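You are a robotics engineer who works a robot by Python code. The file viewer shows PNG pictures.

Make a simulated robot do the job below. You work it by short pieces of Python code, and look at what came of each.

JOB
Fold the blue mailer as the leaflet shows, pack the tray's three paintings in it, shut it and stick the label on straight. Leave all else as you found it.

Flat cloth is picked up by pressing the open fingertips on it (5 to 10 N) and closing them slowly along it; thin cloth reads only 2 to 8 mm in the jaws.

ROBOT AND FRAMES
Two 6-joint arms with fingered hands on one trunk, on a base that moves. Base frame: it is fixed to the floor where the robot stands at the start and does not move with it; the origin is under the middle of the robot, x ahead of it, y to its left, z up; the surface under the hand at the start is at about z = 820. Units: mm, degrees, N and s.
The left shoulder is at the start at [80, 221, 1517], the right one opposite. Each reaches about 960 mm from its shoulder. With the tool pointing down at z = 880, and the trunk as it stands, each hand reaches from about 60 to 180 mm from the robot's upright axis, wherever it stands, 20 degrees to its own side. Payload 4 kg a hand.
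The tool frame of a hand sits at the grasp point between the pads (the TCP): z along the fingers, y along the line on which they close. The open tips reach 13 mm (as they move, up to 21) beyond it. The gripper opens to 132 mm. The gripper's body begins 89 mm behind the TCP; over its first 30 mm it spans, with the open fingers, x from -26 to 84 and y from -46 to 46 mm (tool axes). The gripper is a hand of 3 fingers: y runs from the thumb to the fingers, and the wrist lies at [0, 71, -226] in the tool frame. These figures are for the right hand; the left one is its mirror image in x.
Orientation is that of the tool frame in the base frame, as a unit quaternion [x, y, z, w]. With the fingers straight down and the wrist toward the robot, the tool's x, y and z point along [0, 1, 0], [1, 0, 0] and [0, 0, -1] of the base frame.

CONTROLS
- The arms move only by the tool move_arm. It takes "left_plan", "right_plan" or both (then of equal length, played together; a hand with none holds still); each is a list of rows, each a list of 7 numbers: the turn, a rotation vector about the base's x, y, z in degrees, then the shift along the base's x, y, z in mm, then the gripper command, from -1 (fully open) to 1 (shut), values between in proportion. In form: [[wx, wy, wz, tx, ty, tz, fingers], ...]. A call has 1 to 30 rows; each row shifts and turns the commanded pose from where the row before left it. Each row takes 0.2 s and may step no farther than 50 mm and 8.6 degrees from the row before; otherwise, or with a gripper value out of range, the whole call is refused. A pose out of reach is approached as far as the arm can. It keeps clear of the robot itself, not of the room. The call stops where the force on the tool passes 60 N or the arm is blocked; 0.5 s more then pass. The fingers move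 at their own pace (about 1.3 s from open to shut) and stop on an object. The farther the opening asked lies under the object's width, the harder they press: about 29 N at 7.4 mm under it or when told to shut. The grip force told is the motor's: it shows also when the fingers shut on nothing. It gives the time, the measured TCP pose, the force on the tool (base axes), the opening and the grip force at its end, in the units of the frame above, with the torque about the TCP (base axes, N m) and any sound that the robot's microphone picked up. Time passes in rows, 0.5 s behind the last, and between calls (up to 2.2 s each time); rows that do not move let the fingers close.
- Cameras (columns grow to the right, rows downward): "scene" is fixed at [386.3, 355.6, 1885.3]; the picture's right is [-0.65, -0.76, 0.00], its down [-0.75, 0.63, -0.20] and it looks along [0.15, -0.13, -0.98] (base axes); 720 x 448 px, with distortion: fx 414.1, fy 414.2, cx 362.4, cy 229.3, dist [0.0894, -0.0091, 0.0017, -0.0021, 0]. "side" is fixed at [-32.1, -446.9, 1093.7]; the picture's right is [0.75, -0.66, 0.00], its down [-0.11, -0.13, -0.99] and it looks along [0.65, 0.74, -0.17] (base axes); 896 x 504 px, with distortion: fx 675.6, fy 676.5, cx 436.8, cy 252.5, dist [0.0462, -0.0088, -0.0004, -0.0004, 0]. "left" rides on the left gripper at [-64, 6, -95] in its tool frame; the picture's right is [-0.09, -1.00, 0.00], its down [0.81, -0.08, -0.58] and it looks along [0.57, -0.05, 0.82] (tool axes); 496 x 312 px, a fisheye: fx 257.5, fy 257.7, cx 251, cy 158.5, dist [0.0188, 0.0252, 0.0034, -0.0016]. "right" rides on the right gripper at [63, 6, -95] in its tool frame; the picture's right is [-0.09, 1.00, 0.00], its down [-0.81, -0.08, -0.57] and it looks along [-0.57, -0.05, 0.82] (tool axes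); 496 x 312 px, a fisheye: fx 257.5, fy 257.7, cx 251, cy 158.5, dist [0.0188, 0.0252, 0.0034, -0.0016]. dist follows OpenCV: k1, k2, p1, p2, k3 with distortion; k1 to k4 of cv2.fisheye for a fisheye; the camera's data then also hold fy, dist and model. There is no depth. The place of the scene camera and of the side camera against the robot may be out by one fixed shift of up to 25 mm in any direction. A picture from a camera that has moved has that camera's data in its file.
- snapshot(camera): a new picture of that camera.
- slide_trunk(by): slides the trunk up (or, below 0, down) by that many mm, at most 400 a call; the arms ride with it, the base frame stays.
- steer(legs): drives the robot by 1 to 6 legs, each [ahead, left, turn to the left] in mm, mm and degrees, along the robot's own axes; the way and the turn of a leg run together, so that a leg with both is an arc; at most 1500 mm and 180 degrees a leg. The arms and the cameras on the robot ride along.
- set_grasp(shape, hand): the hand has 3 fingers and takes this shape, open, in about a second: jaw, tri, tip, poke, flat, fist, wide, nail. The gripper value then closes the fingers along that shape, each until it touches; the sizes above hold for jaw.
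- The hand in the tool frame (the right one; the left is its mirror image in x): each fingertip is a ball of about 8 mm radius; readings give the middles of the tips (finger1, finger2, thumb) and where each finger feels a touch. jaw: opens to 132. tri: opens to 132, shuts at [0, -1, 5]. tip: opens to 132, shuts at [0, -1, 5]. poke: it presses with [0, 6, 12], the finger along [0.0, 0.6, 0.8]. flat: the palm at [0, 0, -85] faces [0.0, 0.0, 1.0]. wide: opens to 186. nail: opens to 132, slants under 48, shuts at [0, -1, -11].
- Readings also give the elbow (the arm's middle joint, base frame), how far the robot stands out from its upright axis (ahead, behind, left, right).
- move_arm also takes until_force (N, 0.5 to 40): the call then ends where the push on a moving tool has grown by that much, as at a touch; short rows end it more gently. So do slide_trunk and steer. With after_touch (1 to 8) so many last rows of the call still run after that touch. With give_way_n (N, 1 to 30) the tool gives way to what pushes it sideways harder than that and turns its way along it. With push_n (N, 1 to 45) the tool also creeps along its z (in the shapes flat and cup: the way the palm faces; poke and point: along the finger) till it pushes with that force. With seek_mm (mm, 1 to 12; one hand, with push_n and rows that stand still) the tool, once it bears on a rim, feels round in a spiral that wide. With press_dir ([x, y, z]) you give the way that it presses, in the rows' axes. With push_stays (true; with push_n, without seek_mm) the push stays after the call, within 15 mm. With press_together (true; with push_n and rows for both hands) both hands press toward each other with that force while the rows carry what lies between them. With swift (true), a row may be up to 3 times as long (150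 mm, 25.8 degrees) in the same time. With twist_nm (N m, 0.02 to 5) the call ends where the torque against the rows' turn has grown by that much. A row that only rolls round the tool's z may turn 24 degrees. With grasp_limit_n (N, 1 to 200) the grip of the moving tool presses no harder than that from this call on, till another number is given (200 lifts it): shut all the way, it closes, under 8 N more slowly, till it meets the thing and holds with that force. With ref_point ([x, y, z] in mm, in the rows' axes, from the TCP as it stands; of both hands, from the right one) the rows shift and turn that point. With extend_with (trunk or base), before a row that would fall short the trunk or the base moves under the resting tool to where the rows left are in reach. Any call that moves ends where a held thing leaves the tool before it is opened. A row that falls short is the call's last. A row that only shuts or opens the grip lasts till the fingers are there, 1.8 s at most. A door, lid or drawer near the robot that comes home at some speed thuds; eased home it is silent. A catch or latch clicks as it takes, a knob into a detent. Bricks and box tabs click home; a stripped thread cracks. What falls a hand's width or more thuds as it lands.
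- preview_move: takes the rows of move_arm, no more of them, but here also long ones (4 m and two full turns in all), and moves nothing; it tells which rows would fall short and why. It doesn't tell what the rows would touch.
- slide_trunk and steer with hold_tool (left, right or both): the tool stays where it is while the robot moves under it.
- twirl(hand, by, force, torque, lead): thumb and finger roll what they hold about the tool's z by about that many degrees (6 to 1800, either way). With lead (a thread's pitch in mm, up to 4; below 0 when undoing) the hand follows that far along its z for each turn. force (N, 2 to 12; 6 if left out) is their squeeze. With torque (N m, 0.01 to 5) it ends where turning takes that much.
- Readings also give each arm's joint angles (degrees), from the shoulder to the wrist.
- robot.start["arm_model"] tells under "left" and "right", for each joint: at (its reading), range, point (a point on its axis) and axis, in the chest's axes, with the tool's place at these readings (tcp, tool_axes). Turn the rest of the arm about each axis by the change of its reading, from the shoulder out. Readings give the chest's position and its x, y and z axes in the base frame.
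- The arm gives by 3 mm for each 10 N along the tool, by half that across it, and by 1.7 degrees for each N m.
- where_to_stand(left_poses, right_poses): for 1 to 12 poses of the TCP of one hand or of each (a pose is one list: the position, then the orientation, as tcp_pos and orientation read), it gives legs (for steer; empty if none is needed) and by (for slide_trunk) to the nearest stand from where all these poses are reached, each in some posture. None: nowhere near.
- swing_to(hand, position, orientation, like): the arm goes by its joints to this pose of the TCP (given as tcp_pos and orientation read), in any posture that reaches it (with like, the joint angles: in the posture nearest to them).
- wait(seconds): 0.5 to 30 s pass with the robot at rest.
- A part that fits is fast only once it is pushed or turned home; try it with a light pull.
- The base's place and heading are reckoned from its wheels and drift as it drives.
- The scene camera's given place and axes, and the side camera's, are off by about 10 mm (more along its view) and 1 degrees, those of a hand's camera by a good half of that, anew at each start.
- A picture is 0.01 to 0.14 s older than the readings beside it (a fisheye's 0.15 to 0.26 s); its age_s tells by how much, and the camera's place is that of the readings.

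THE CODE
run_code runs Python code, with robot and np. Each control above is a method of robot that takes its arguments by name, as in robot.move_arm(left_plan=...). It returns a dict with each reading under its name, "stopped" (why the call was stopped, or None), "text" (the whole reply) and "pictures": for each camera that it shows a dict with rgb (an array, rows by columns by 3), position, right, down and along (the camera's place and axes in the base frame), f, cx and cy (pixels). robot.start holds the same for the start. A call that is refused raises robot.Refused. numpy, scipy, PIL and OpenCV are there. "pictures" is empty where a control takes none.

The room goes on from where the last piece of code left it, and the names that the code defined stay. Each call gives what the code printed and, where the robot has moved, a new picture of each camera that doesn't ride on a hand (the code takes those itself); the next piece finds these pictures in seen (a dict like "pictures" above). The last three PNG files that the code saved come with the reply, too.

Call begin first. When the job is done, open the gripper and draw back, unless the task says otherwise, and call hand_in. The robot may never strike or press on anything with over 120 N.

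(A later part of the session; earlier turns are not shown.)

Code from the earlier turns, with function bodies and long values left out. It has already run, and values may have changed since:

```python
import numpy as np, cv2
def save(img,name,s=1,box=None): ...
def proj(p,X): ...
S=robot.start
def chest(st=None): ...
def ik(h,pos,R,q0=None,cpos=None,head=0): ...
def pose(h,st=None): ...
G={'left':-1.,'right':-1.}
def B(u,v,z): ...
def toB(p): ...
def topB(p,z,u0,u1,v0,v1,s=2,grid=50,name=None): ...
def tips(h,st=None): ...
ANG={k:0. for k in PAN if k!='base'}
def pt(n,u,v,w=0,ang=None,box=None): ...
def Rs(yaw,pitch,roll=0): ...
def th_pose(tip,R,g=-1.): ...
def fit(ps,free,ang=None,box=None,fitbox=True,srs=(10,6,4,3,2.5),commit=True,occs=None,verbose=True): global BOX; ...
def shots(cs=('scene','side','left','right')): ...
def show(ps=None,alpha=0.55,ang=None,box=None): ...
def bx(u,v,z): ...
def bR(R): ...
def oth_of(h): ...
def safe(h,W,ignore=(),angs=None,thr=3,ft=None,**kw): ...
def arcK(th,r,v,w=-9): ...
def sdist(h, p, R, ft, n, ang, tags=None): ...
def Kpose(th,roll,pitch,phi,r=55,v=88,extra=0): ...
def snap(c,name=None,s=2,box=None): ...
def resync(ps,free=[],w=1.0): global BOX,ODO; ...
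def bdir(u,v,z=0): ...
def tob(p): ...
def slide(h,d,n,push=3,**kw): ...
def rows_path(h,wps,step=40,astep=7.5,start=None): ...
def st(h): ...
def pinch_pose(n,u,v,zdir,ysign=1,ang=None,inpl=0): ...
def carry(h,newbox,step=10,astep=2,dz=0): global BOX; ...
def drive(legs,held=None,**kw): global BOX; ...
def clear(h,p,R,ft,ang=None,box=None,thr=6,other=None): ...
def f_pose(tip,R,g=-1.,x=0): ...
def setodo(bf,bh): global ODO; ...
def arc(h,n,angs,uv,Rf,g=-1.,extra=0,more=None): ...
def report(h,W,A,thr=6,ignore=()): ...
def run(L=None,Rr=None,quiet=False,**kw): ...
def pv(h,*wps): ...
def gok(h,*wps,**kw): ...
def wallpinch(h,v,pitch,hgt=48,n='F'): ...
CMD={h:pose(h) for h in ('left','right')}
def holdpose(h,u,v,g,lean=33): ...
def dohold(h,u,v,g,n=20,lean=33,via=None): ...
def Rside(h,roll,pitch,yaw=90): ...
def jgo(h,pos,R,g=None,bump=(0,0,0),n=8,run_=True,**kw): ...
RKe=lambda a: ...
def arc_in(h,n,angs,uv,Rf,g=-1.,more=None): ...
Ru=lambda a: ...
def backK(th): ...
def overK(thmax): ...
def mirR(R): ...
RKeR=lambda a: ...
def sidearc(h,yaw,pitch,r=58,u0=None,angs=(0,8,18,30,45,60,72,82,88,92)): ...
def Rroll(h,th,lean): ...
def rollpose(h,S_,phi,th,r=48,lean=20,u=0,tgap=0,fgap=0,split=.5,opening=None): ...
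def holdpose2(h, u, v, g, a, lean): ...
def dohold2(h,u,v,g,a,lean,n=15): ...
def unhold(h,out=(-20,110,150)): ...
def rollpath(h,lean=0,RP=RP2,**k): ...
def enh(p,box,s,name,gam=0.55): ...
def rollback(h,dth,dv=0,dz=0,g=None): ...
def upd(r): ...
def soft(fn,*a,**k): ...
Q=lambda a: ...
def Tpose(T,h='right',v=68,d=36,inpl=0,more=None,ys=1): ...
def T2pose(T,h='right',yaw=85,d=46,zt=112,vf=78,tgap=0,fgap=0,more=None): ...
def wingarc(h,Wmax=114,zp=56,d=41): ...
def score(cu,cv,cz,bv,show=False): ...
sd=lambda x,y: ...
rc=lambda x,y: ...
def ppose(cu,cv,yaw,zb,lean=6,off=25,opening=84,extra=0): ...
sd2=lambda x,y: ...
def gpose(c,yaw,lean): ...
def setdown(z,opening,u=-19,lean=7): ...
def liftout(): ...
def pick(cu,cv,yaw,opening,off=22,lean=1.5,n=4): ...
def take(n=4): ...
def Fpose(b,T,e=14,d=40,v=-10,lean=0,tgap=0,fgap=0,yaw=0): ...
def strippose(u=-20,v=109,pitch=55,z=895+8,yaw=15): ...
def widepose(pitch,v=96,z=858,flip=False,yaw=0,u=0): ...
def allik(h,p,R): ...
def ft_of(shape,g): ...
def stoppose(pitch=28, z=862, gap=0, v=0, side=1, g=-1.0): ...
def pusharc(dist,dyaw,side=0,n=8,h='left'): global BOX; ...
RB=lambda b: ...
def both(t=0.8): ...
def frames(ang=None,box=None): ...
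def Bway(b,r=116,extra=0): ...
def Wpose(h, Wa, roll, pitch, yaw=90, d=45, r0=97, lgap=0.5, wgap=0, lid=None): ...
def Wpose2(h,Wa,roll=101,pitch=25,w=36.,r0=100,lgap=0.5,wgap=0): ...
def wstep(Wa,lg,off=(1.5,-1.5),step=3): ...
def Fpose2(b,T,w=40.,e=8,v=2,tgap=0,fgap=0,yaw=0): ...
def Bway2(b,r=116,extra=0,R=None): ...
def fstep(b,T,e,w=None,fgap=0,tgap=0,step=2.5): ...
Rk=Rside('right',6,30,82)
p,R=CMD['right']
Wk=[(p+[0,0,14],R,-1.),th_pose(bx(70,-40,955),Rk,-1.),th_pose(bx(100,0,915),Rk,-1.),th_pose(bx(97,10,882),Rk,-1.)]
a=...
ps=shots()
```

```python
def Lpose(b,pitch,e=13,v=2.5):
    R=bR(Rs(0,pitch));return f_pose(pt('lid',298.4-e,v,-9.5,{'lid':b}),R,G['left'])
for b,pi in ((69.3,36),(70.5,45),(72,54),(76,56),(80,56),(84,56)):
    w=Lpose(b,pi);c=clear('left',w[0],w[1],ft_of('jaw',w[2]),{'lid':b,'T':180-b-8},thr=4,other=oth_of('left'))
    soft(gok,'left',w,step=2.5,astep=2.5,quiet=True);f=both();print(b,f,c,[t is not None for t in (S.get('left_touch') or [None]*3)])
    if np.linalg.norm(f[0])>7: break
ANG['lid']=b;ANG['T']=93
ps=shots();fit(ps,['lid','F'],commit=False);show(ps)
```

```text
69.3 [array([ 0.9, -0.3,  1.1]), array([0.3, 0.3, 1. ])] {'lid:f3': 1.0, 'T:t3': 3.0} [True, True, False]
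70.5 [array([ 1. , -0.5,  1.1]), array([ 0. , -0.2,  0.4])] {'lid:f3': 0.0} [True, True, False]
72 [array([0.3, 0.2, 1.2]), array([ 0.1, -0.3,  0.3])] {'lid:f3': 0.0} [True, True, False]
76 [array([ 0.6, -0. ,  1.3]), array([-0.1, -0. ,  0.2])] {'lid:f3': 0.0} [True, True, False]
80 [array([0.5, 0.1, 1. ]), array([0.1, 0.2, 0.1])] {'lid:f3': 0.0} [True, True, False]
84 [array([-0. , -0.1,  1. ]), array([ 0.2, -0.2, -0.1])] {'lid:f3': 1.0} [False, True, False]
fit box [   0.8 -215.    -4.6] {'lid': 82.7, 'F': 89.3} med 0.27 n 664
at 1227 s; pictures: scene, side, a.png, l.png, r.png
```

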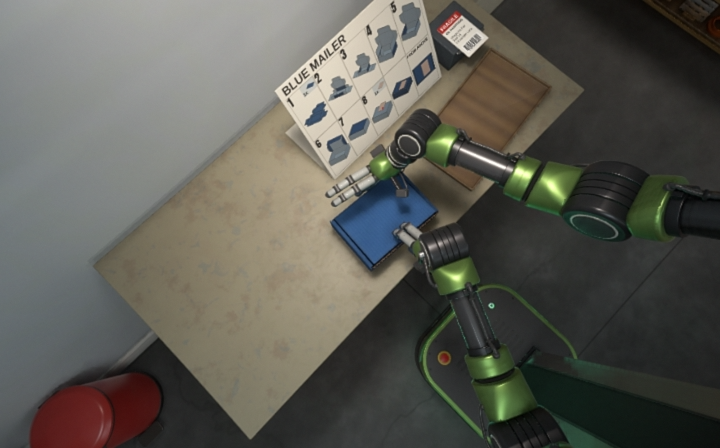

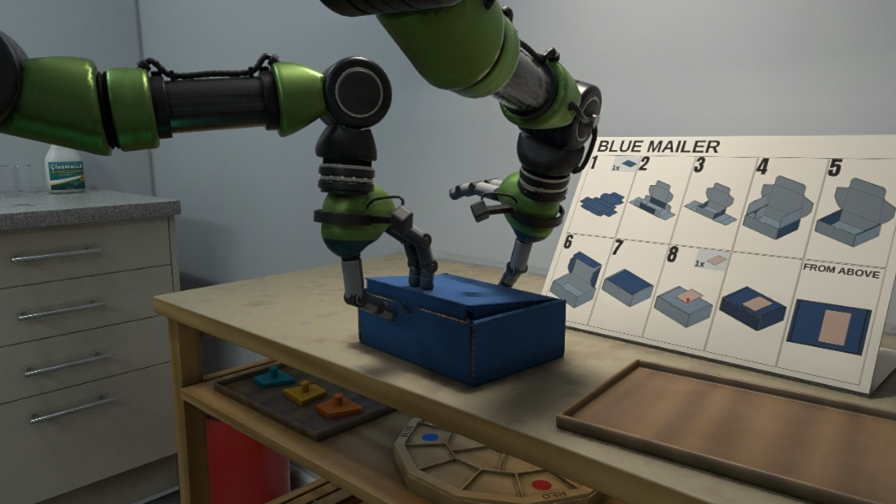

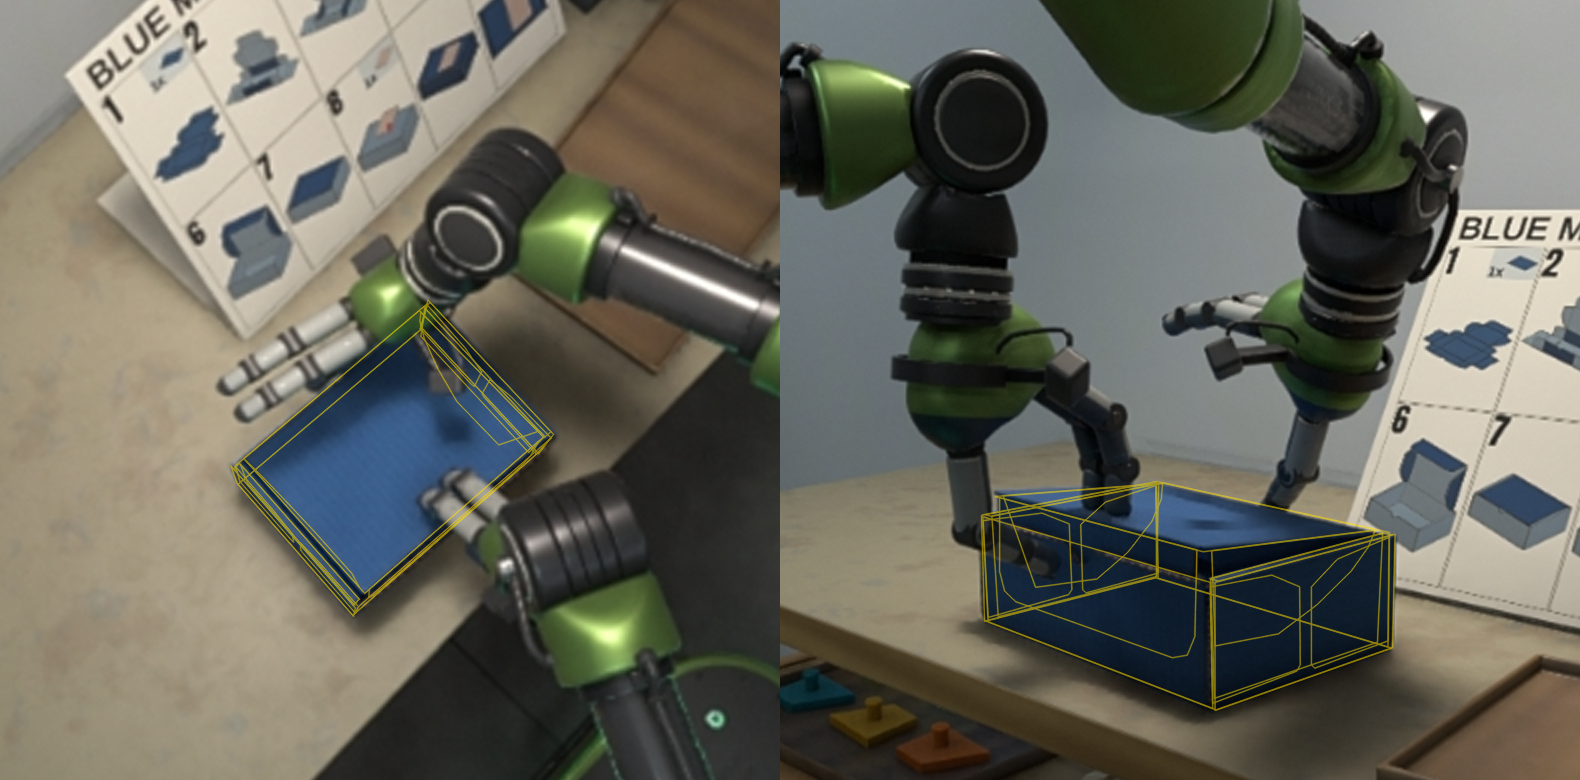

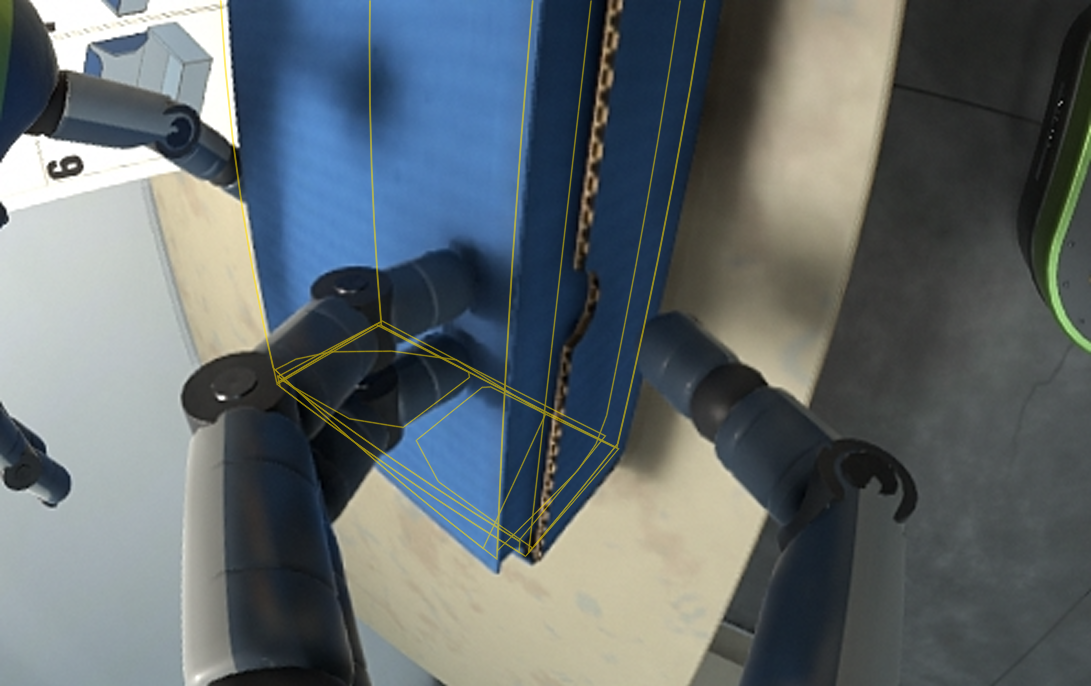

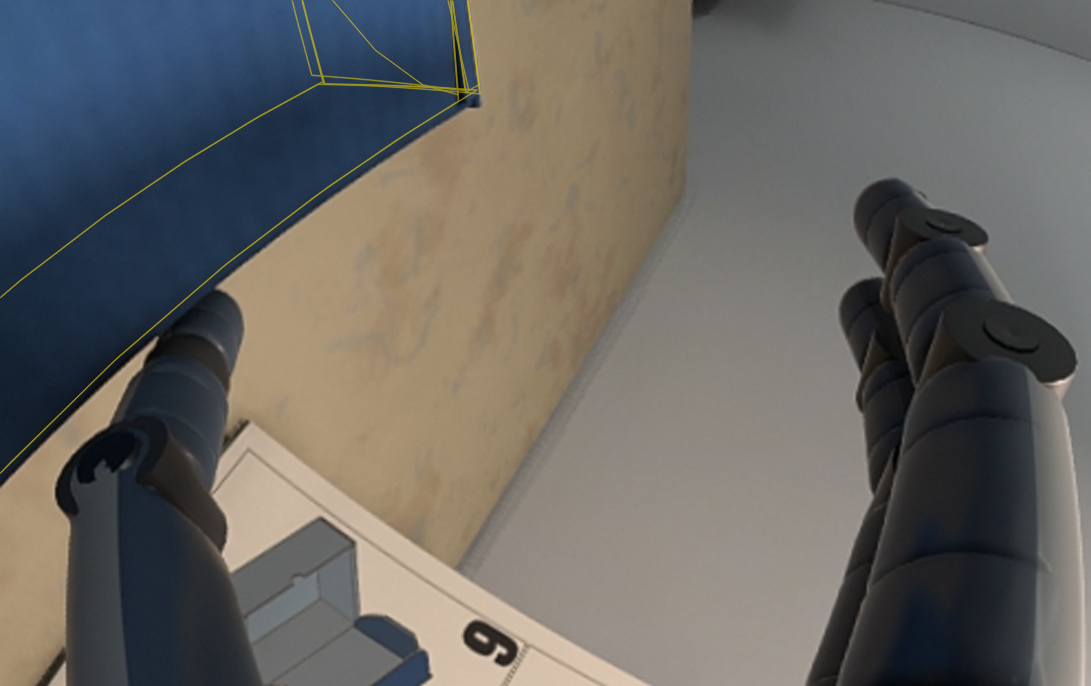

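```python
BOX=np.array([0.8,-215.,-4.6]);ANG['F']=89.3
for i in range(8):
    p,R=CMD['left'];dz=4 if i<3 else 2
    soft(gok,'left',(p+bdir(-0.2,0,-dz),R,G['left']),step=2,quiet=True);f=both();print(tob(tips('left'))[:2].round(1).tolist(),f)
    if f[0][2]>4: break
ANG['lid']=90;ANG['T']=90
ps=shots();fit(ps,['lid','F'],commit=False);show(ps)
```

```text
[[-55.5, -10.2, 913.5], [-55.6, 14.1, 913.8]] [array([0.4, 0.1, 0.9]), array([0.1, 0.5, 0. ])]
[[-55.1, -9.9, 908.5], [-55.8, 14.5, 908.4]] [array([ 0. , -0.1,  0.4]), array([ 0. , -0.1, -0. ])]
[[-55.4, -10.5, 904.8], [-55.4, 13.3, 904.9]] [array([ 0.1, -0.3,  1. ]), array([-0.1,  0. ,  0. ])]
[[-58.0, -9.9, 903.9], [-58.8, 14.4, 904.5]] [array([-0.1, -0.2,  1. ]), array([0.1, 0.2, 0.1])]
[[-58.3, -10.4, 903.5], [-58.9, 13.9, 903.4]] [array([-0.6,  0.1,  0.6]), array([0.3, 0. , 0. ])]
[[-56.6, -9.4, 900.1], [-57.6, 14.5, 899.2]] [array([-0. , -0.4,  0.8]), array([ 0.1, -0.1,  0. ])]
[[-57.7, -9.5, 898.5], [-57.6, 14.8, 898.3]] [array([-0.1,  0.5,  2.3]), array([-0.2, -0. ,  0. ])]
[[-57.0, -10.4, 897.9], [-56.4, 14.1, 897.4]] [array([-1. ,  0.9,  4.6]), array([ 0.2, -0.2,  0.1])]
fit box [   1.1 -215.1   -4.8] {'lid': 91.1, 'F': 88.9} med 0.26 n 686
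at 1240 s; pictures: scene, side, a.png, l.png, r.png
```

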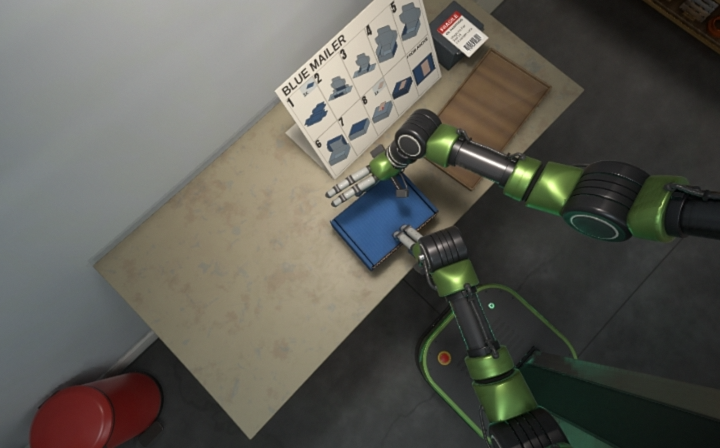

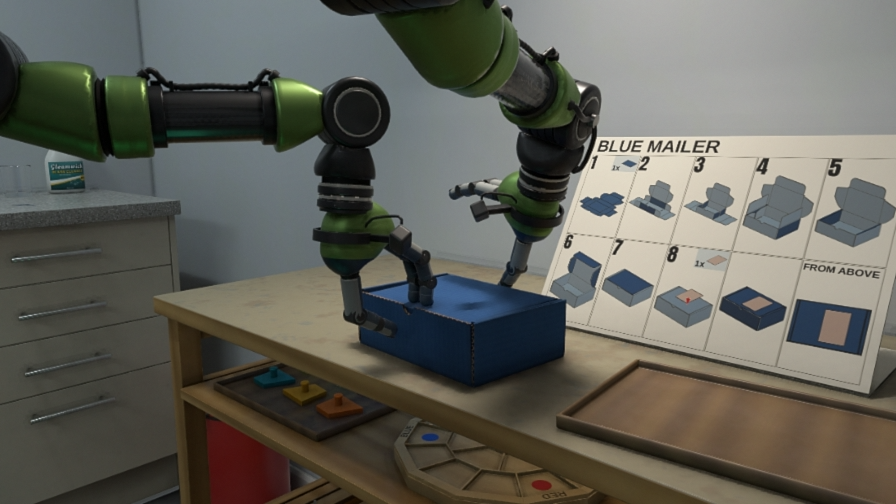

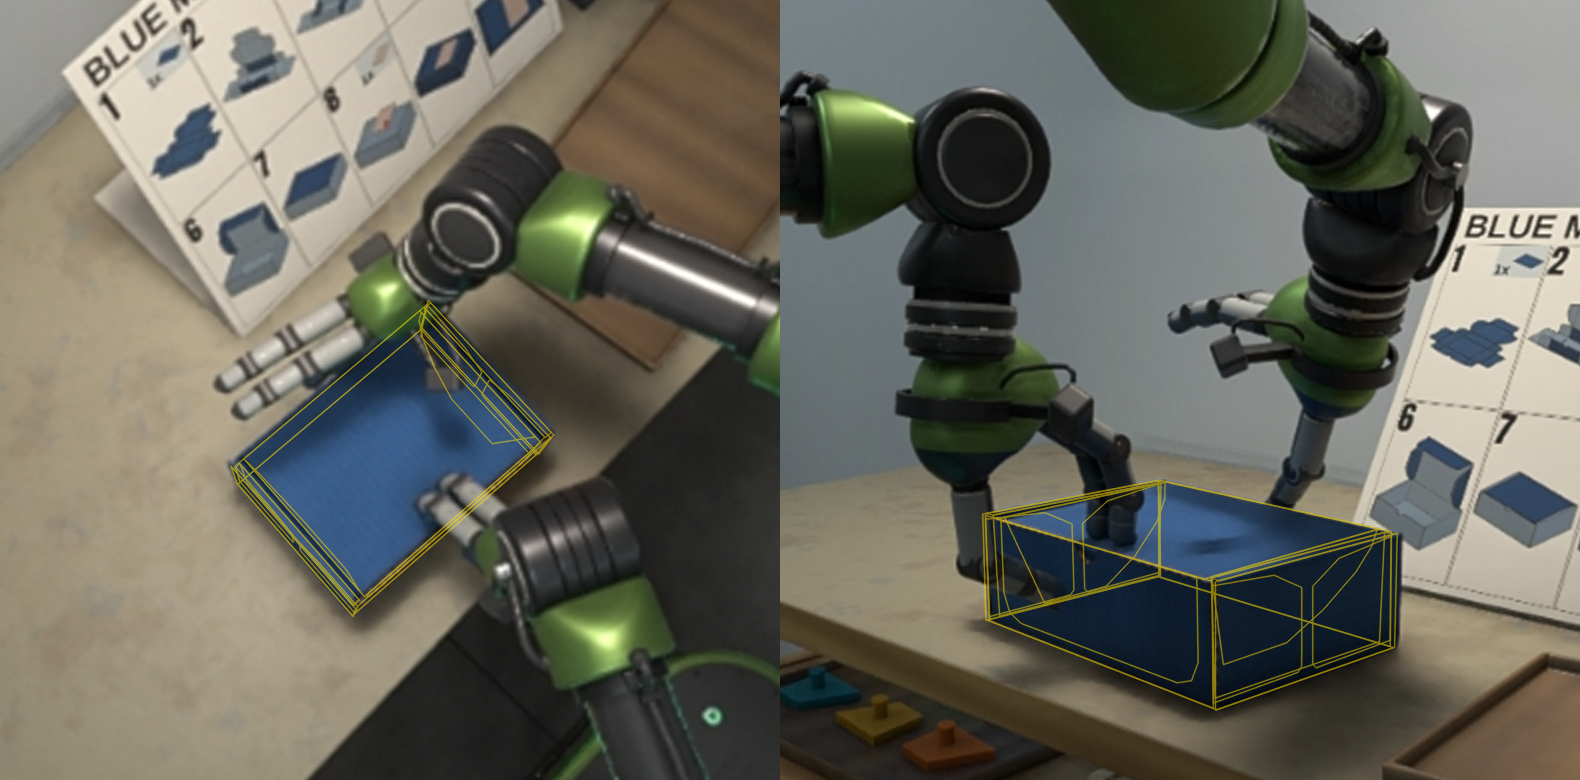

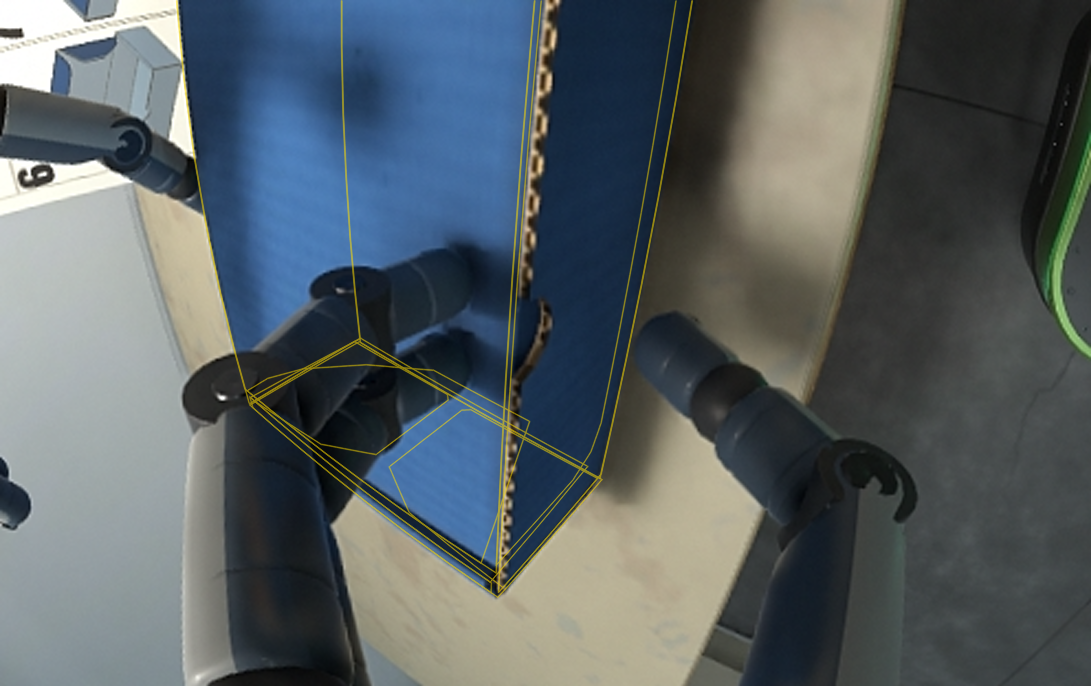

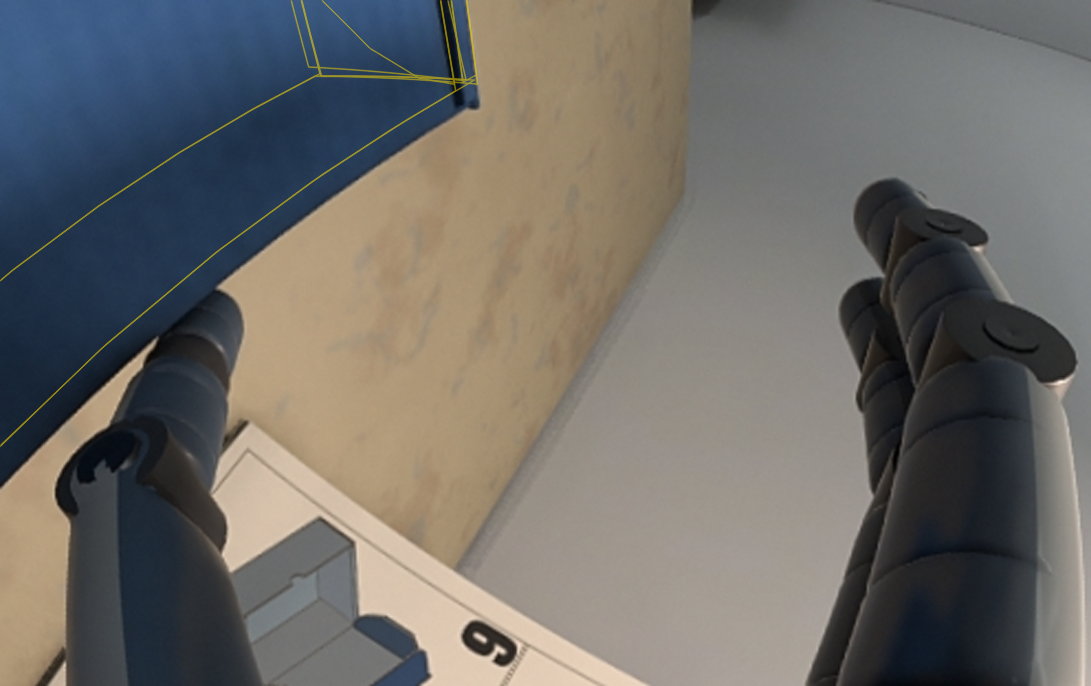

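```python
for dz in (4,4,5,10):
    p,R=CMD['left']
    soft(gok,'left',(p+bdir(0,0,dz),R,G['left']),step=2,quiet=True);f=both();print(tob(tips('left'))[:2].round(1).tolist(),f,S.get('left_touch'))
p,R=CMD['right']
gok('right',(p+bdir(12,0,5),R,-1.),(p+bdir(10,-20,90),R,-1.),step=8,quiet=True)
upd(robot.wait(seconds=3))
ps=shots();fit(ps,['lid','F'],commit=False);show(ps)
c=proj(ps[1],bx(0,0,870)[None])[0];x,y=int(c[0]),int(c[1])
enh(ps[1],(x-125,y-70,x+125,y+70),5,'r.png',0.7)
```

```text
[[-58.3, -9.0, 899.5], [-58.4, 14.9, 899.6]] [array([ 0. , -0.1, -0. ]), array([ 0.1, -0.1,  0.1])] None
[[-58.9, -8.7, 902.1], [-59.0, 15.2, 902.2]] [array([-0.1,  0.2, -0. ]), array([0. , 0. , 0.3])] None
[[-58.8, -10.3, 909.7], [-58.8, 13.6, 909.8]] [array([-0.3,  0.3,  0.2]), array([-0.1,  0.3, -0.2])] None
[[-58.4, -10.4, 916.9], [-58.4, 13.5, 917.0]] [array([ 0.1, -0. , -0. ]), array([-0. ,  0. ,  0.2])] None
fit box [   1.5 -215.3   -4.9] {'lid': 91.1, 'F': 89.1} med 0.28 n 724
at 1253 s; pictures: scene, side, a.png, l.png, r.png
```

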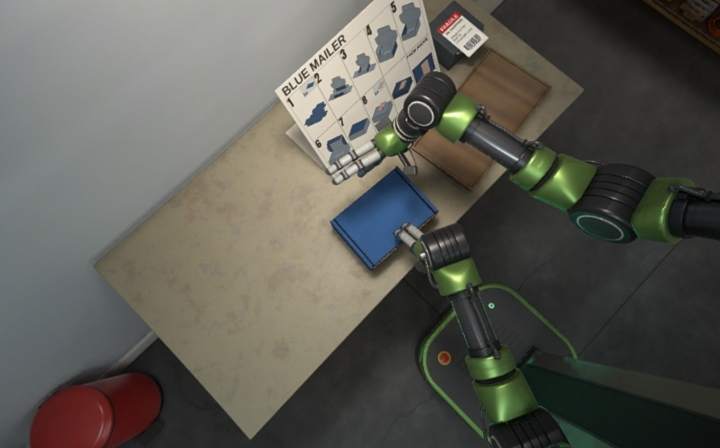

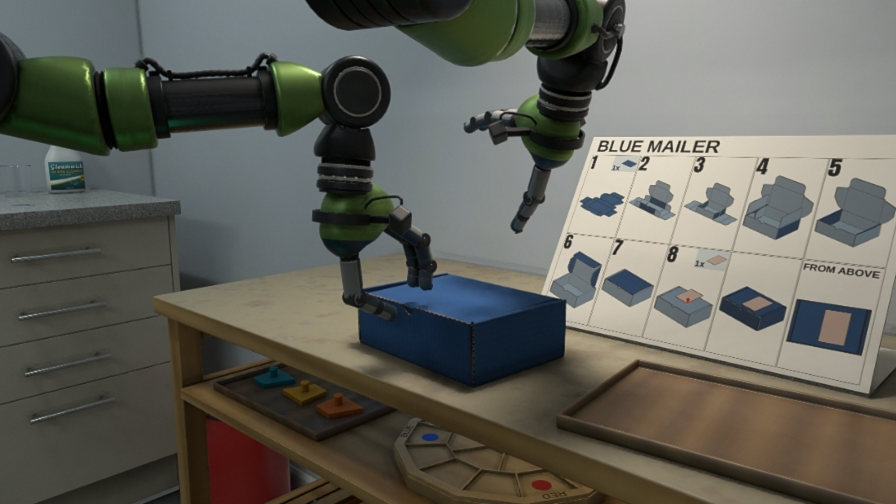

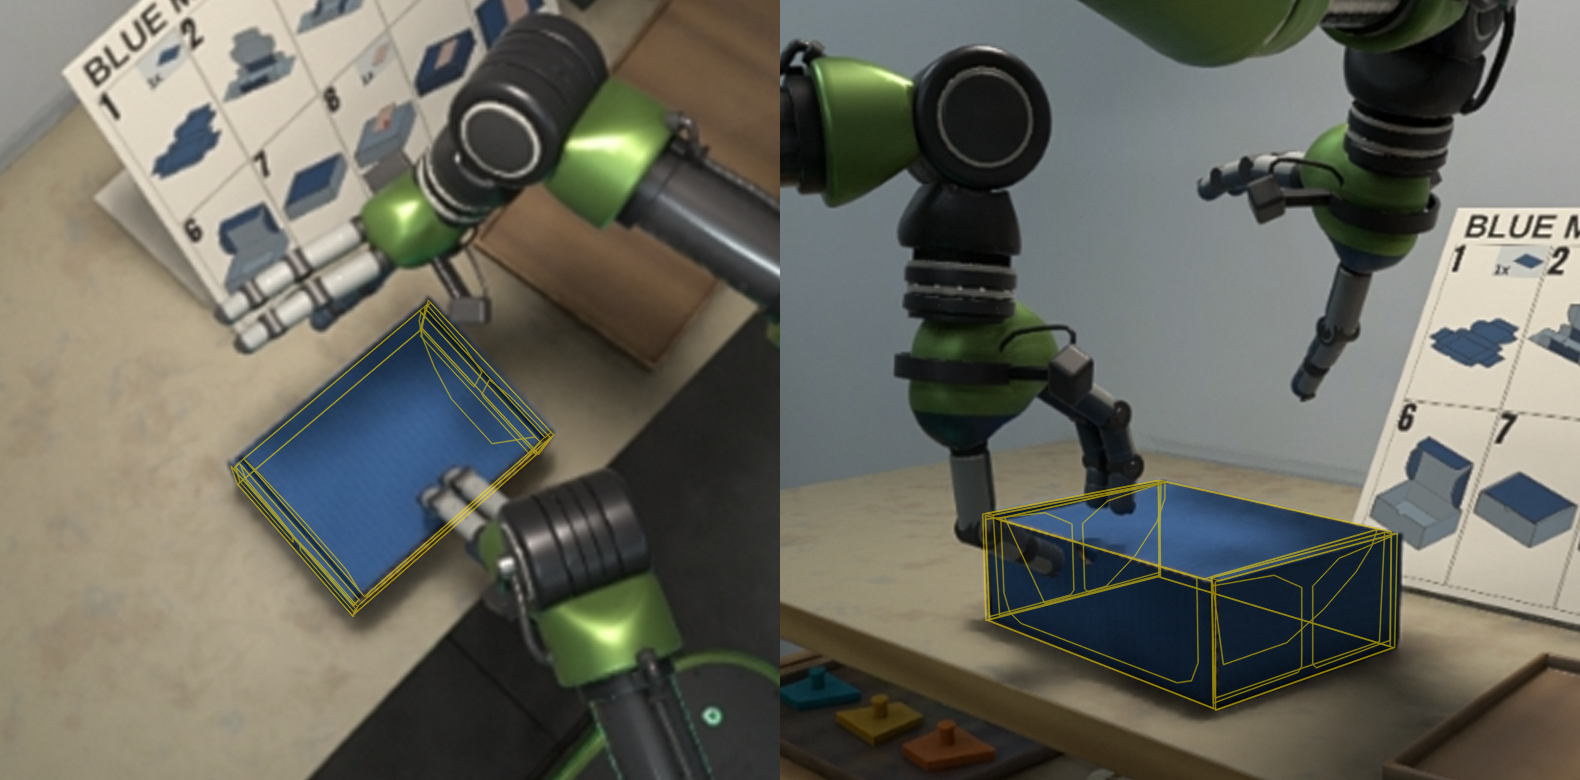

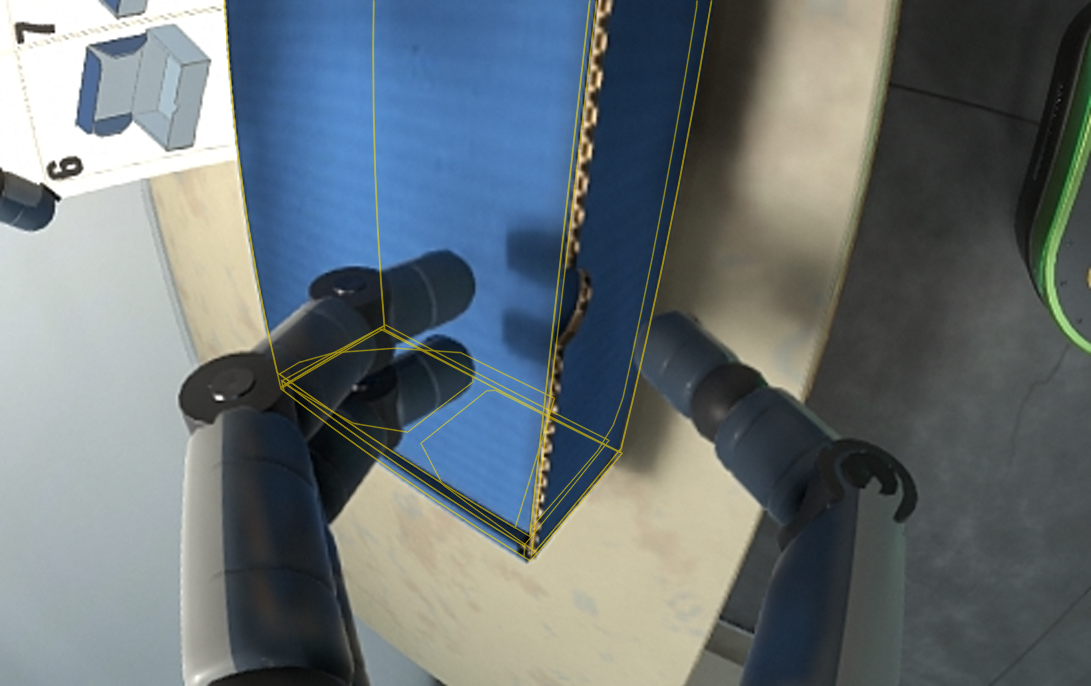

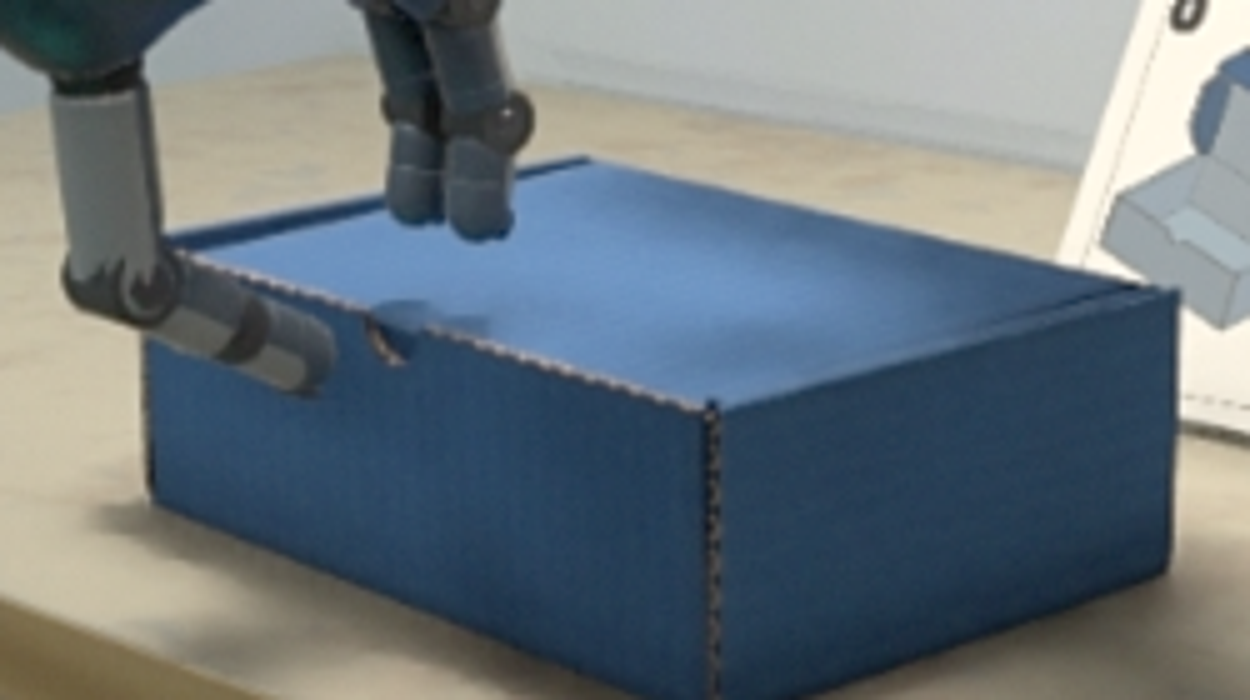

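```python
ANG['lid']=91.1;ANG['F']=89;ANG['T']=88.5;BOX=np.array([1.5,-215.3,-4.8])
p,R=CMD['left']
safe('left',[(p+bdir(-15,0,40),R,G['left']),(p+bdir(-10,230,70),bR(Rs(0,45)),G['left'])],step=25,thr=0)
p,R=CMD['right']
safe('right',[(p+bdir(-60,-40,30),R,-1.),(B(-60,-380,1080),Rside('right',10,25,75),-1.)],step=25)
ps=shots()
enh(ps[0],(410,0,530,90),9,'a.png',0.7)
topB(ps[0],900,80,320,-850,-600,4,20,'b.png')
```

```text
at 1259 s; pictures: scene, side, a.png, b.png
```

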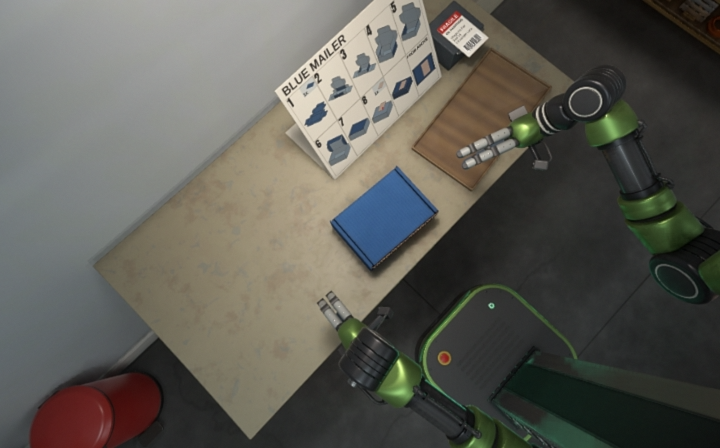

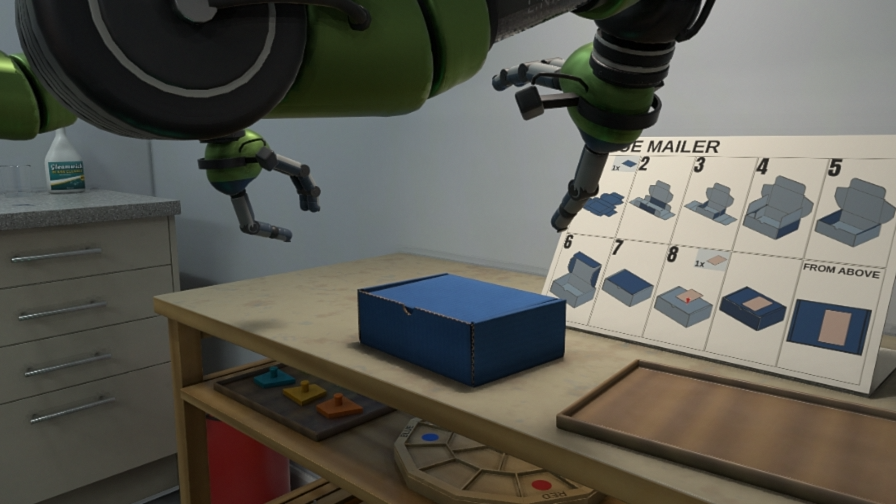

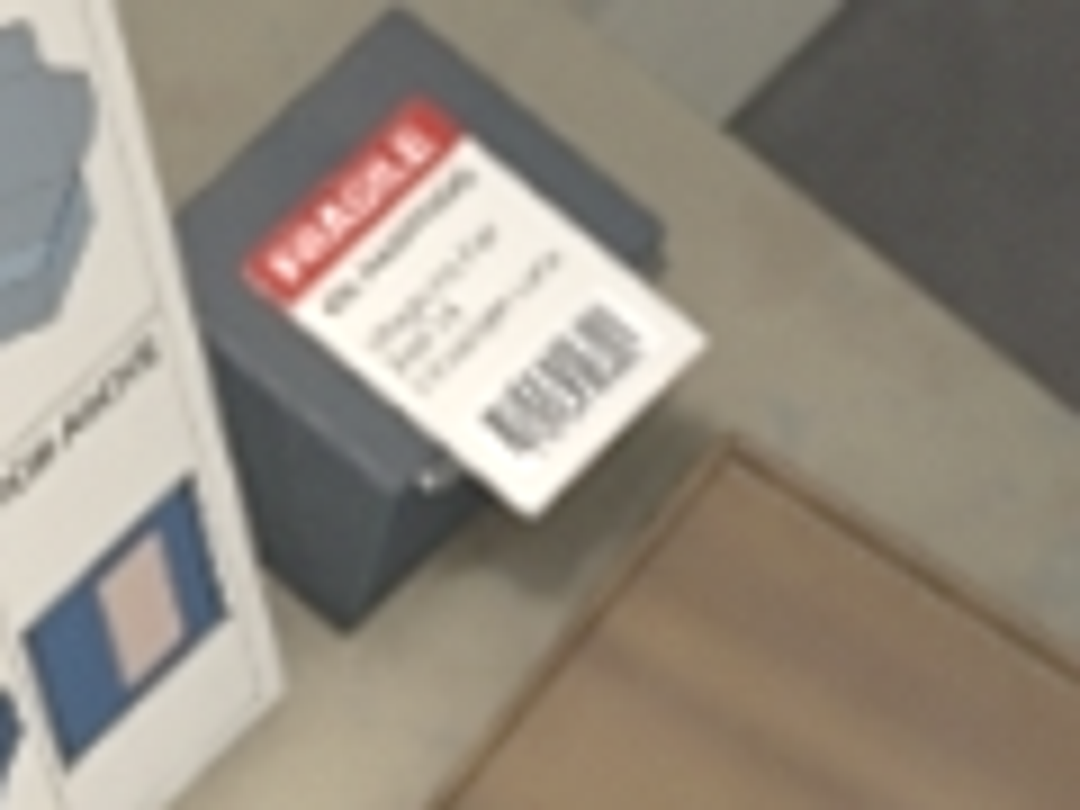

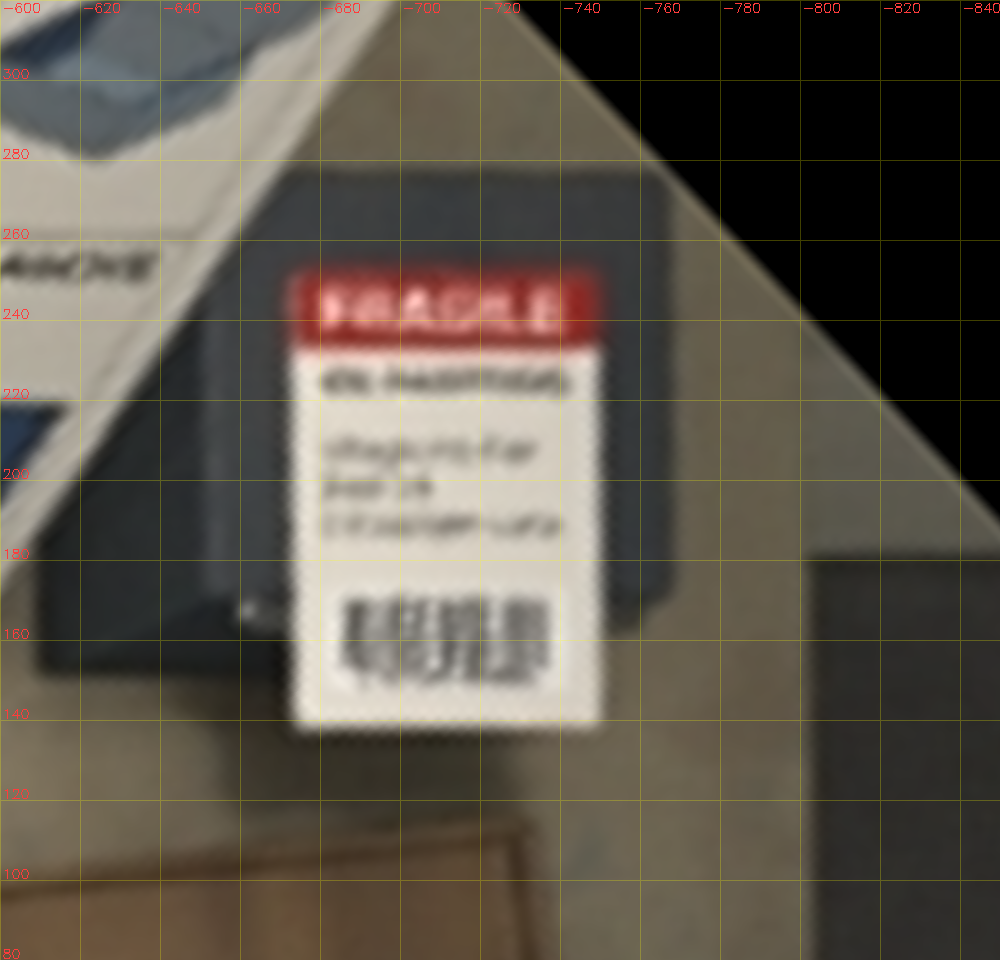

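```python
for h in ('left','right'): print(h,toB(pose(h)[0]).round(),S[h+'_joint angles'],G[h])
print('chest',toB(chest()[0]).round(),S['trunk travel left (down, up)'])
c0=chest()[0];hd=S['robot x, y, heading'][2]
for nm,P_ in (('label',B(146,-712,905)),('lid',bx(-50,-20,915))):
  for pitch in (-10,0,15,30):
    for yaw in (0,-20):
        R=Rs(yaw,pitch);out=[]
        for dz in (0,-100,-200):
            q,e=ik('right',P_,R,[10,20,0,70,0,-40,0],cpos=c0+[0,0,dz],head=hd);out.append((np.round(q).astype(int).tolist(),round(e)))
        print(nm,pitch,yaw,out)
```

```text
left [-72.  22. 977.] [9.3, -5.9, 0.0, 110.3, 1.1, -99.6, -13.9] 0.43939393939393945
right [ -61. -380. 1080.] [11.9, 0.9, 0.0, 110.0, 26.2, -96.6, -78.2] -1.0
chest [-595. -245. 1517.] [-770.0, 70.0]
label -10 0 [([28, 36, 0, 12, 102, -22, -119], 28), ([29, 23, 0, 48, 61, -29, -74], 0), ([29, 18, 0, 74, 39, -42, -47], 0)]
label -10 -20 [([20, 34, 0, 12, -1, 10, 0], 19), ([20, 18, 0, 55, 1, -14, -1], 0), ([20, 14, 0, 79, 0, -33, 0], 0)]
label 0 0 [([29, 37, 0, 12, 78, -21, -97], 10), ([29, 21, 0, 58, 36, -39, -49], 0), ([29, 19, 0, 79, 27, -55, -36], 0)]
label 0 -20 [([20, 33, 0, 18, 4, -1, -4], 0), ([20, 17, 0, 64, 0, -31, 0], 0), ([20, 15, 0, 83, 0, -49, 0], 0)]
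label 15 0 [([28, 32, 0, 32, 27, -36, -46], 0), ([28, 23, 0, 65, 18, -57, -33], 0), ([28, 23, 0, 81, 16, -73, -28], 0)]
label 15 -20 [([20, 27, 0, 41, 0, -33, 0], 0), ([20, 20, 0, 69, 0, -54, 0], 0), ([20, 21, 0, 85, 0, -71, 0], 0)]
label 30 0 [([26, 35, 0, 35, 11, -53, -31], 0), ([26, 29, 0, 63, 9, -74, -27], 0), ([26, 30, 0, 78, 8, -90, -24], 0)]
label 30 -20 [([20, 32, 0, 42, 0, -54, 0], 0), ([20, 27, 0, 67, 0, -74, 0], 0), ([20, 28, 0, 81, 0, -90, 0], 0)]
lid -10 0 [([-46, 1, 0, 61, -75, -40, 98], 0), ([-46, -6, 0, 87, -57, -48, 73], 0), ([-46, -8, 0, 105, -47, -58, 57], 0)]
lid -10 -20 [([-52, 15, 0, 43, -71, -61, 112], 0), ([-52, 5, 0, 75, -62, -70, 90], 0), ([-52, 3, 0, 94, -57, -79, 75], 0)]
lid 0 0 [([-45, -1, 0, 72, -52, -43, 75], 0), ([-45, -6, 0, 94, -41, -56, 58], 0), ([-45, -6, 0, 111, -35, -69, 47], 0)]
lid 0 -20 [([-51, 10, 0, 58, -55, -62, 96], 0), ([-51, 4, 0, 83, -49, -74, 80], 0), ([-51, 4, 0, 100, -47, -85, 67], 0)]
lid 15 0 [([-42, -2, 0, 82, -27, -56, 52], 0), ([-42, -4, 0, 101, -24, -71, 44], 0), ([-42, -1, 0, 115, -22, -87, 37], 0)]
lid 15 -20 [([-48, 7, 0, 71, -35, -68, 78], 0), ([-48, 5, 0, 91, -32, -83, 68], 0), ([-48, 7, 0, 105, -32, -97, 59], 0)]
lid 30 0 [([-38, 1, 0, 86, -13, -72, 40], 0), ([-38, 1, 0, 103, -12, -89, 36], 0), ([-38, 6, 0, 115, -13, -105, 33], 0)]
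lid 30 -20 [([-43, 8, 0, 78, -18, -78, 65], 0), ([-43, 8, 0, 95, -18, -94, 60], 0), ([-43, 12, 0, 107, -19, -109, 55], 0)]
at 1259 s; pictures: none, as the robot has not moved
```

```python
safe('left',[(B(-70,40,1040),Rs(0,25),G['left'])],step=25)
Wr=jgo('right',B(-40,-690,1080),Rs(-5,20),g=0.,bump=(0,0,20),run_=False,n=8)
print([toB(w[0]).round().tolist() for w in Wr])
safe('right',Wr,step=30,thr=25)
r=upd(robot.slide_trunk(by=-90))
for h in ('left','right'): CMD[h]=pose(h)
LP=[]
for P_,R_ in ((B(40,-715,985),Rs(0,25)),(B(70,-700,930),Rs(0,5))):
    safe('right',[(P_,R_,0.)],step=20,thr=20);upd(robot.wait(seconds=0.6));LP.append(snap('right'))
save(LP[0],'a.png',2.2);save(LP[1],'b.png',2.2)
print(S['right_joint angles'])
```

```text
[[-47.0, -417.0, 1082.0], [-35.0, -452.0, 1088.0], [-26.0, -489.0, 1093.0], [-20.0, -528.0, 1094.0], [-19.0, -568.0, 1094.0], [-22.0, -609.0, 1091.0], [-29.0, -650.0, 1086.0], [-40.0, -690.0, 1080.0]]
[32.4, 8.6, 0.0, 80.9, 28.5, -52.7, -42.4]
at 1270 s; pictures: scene, side, a.png, b.png
```

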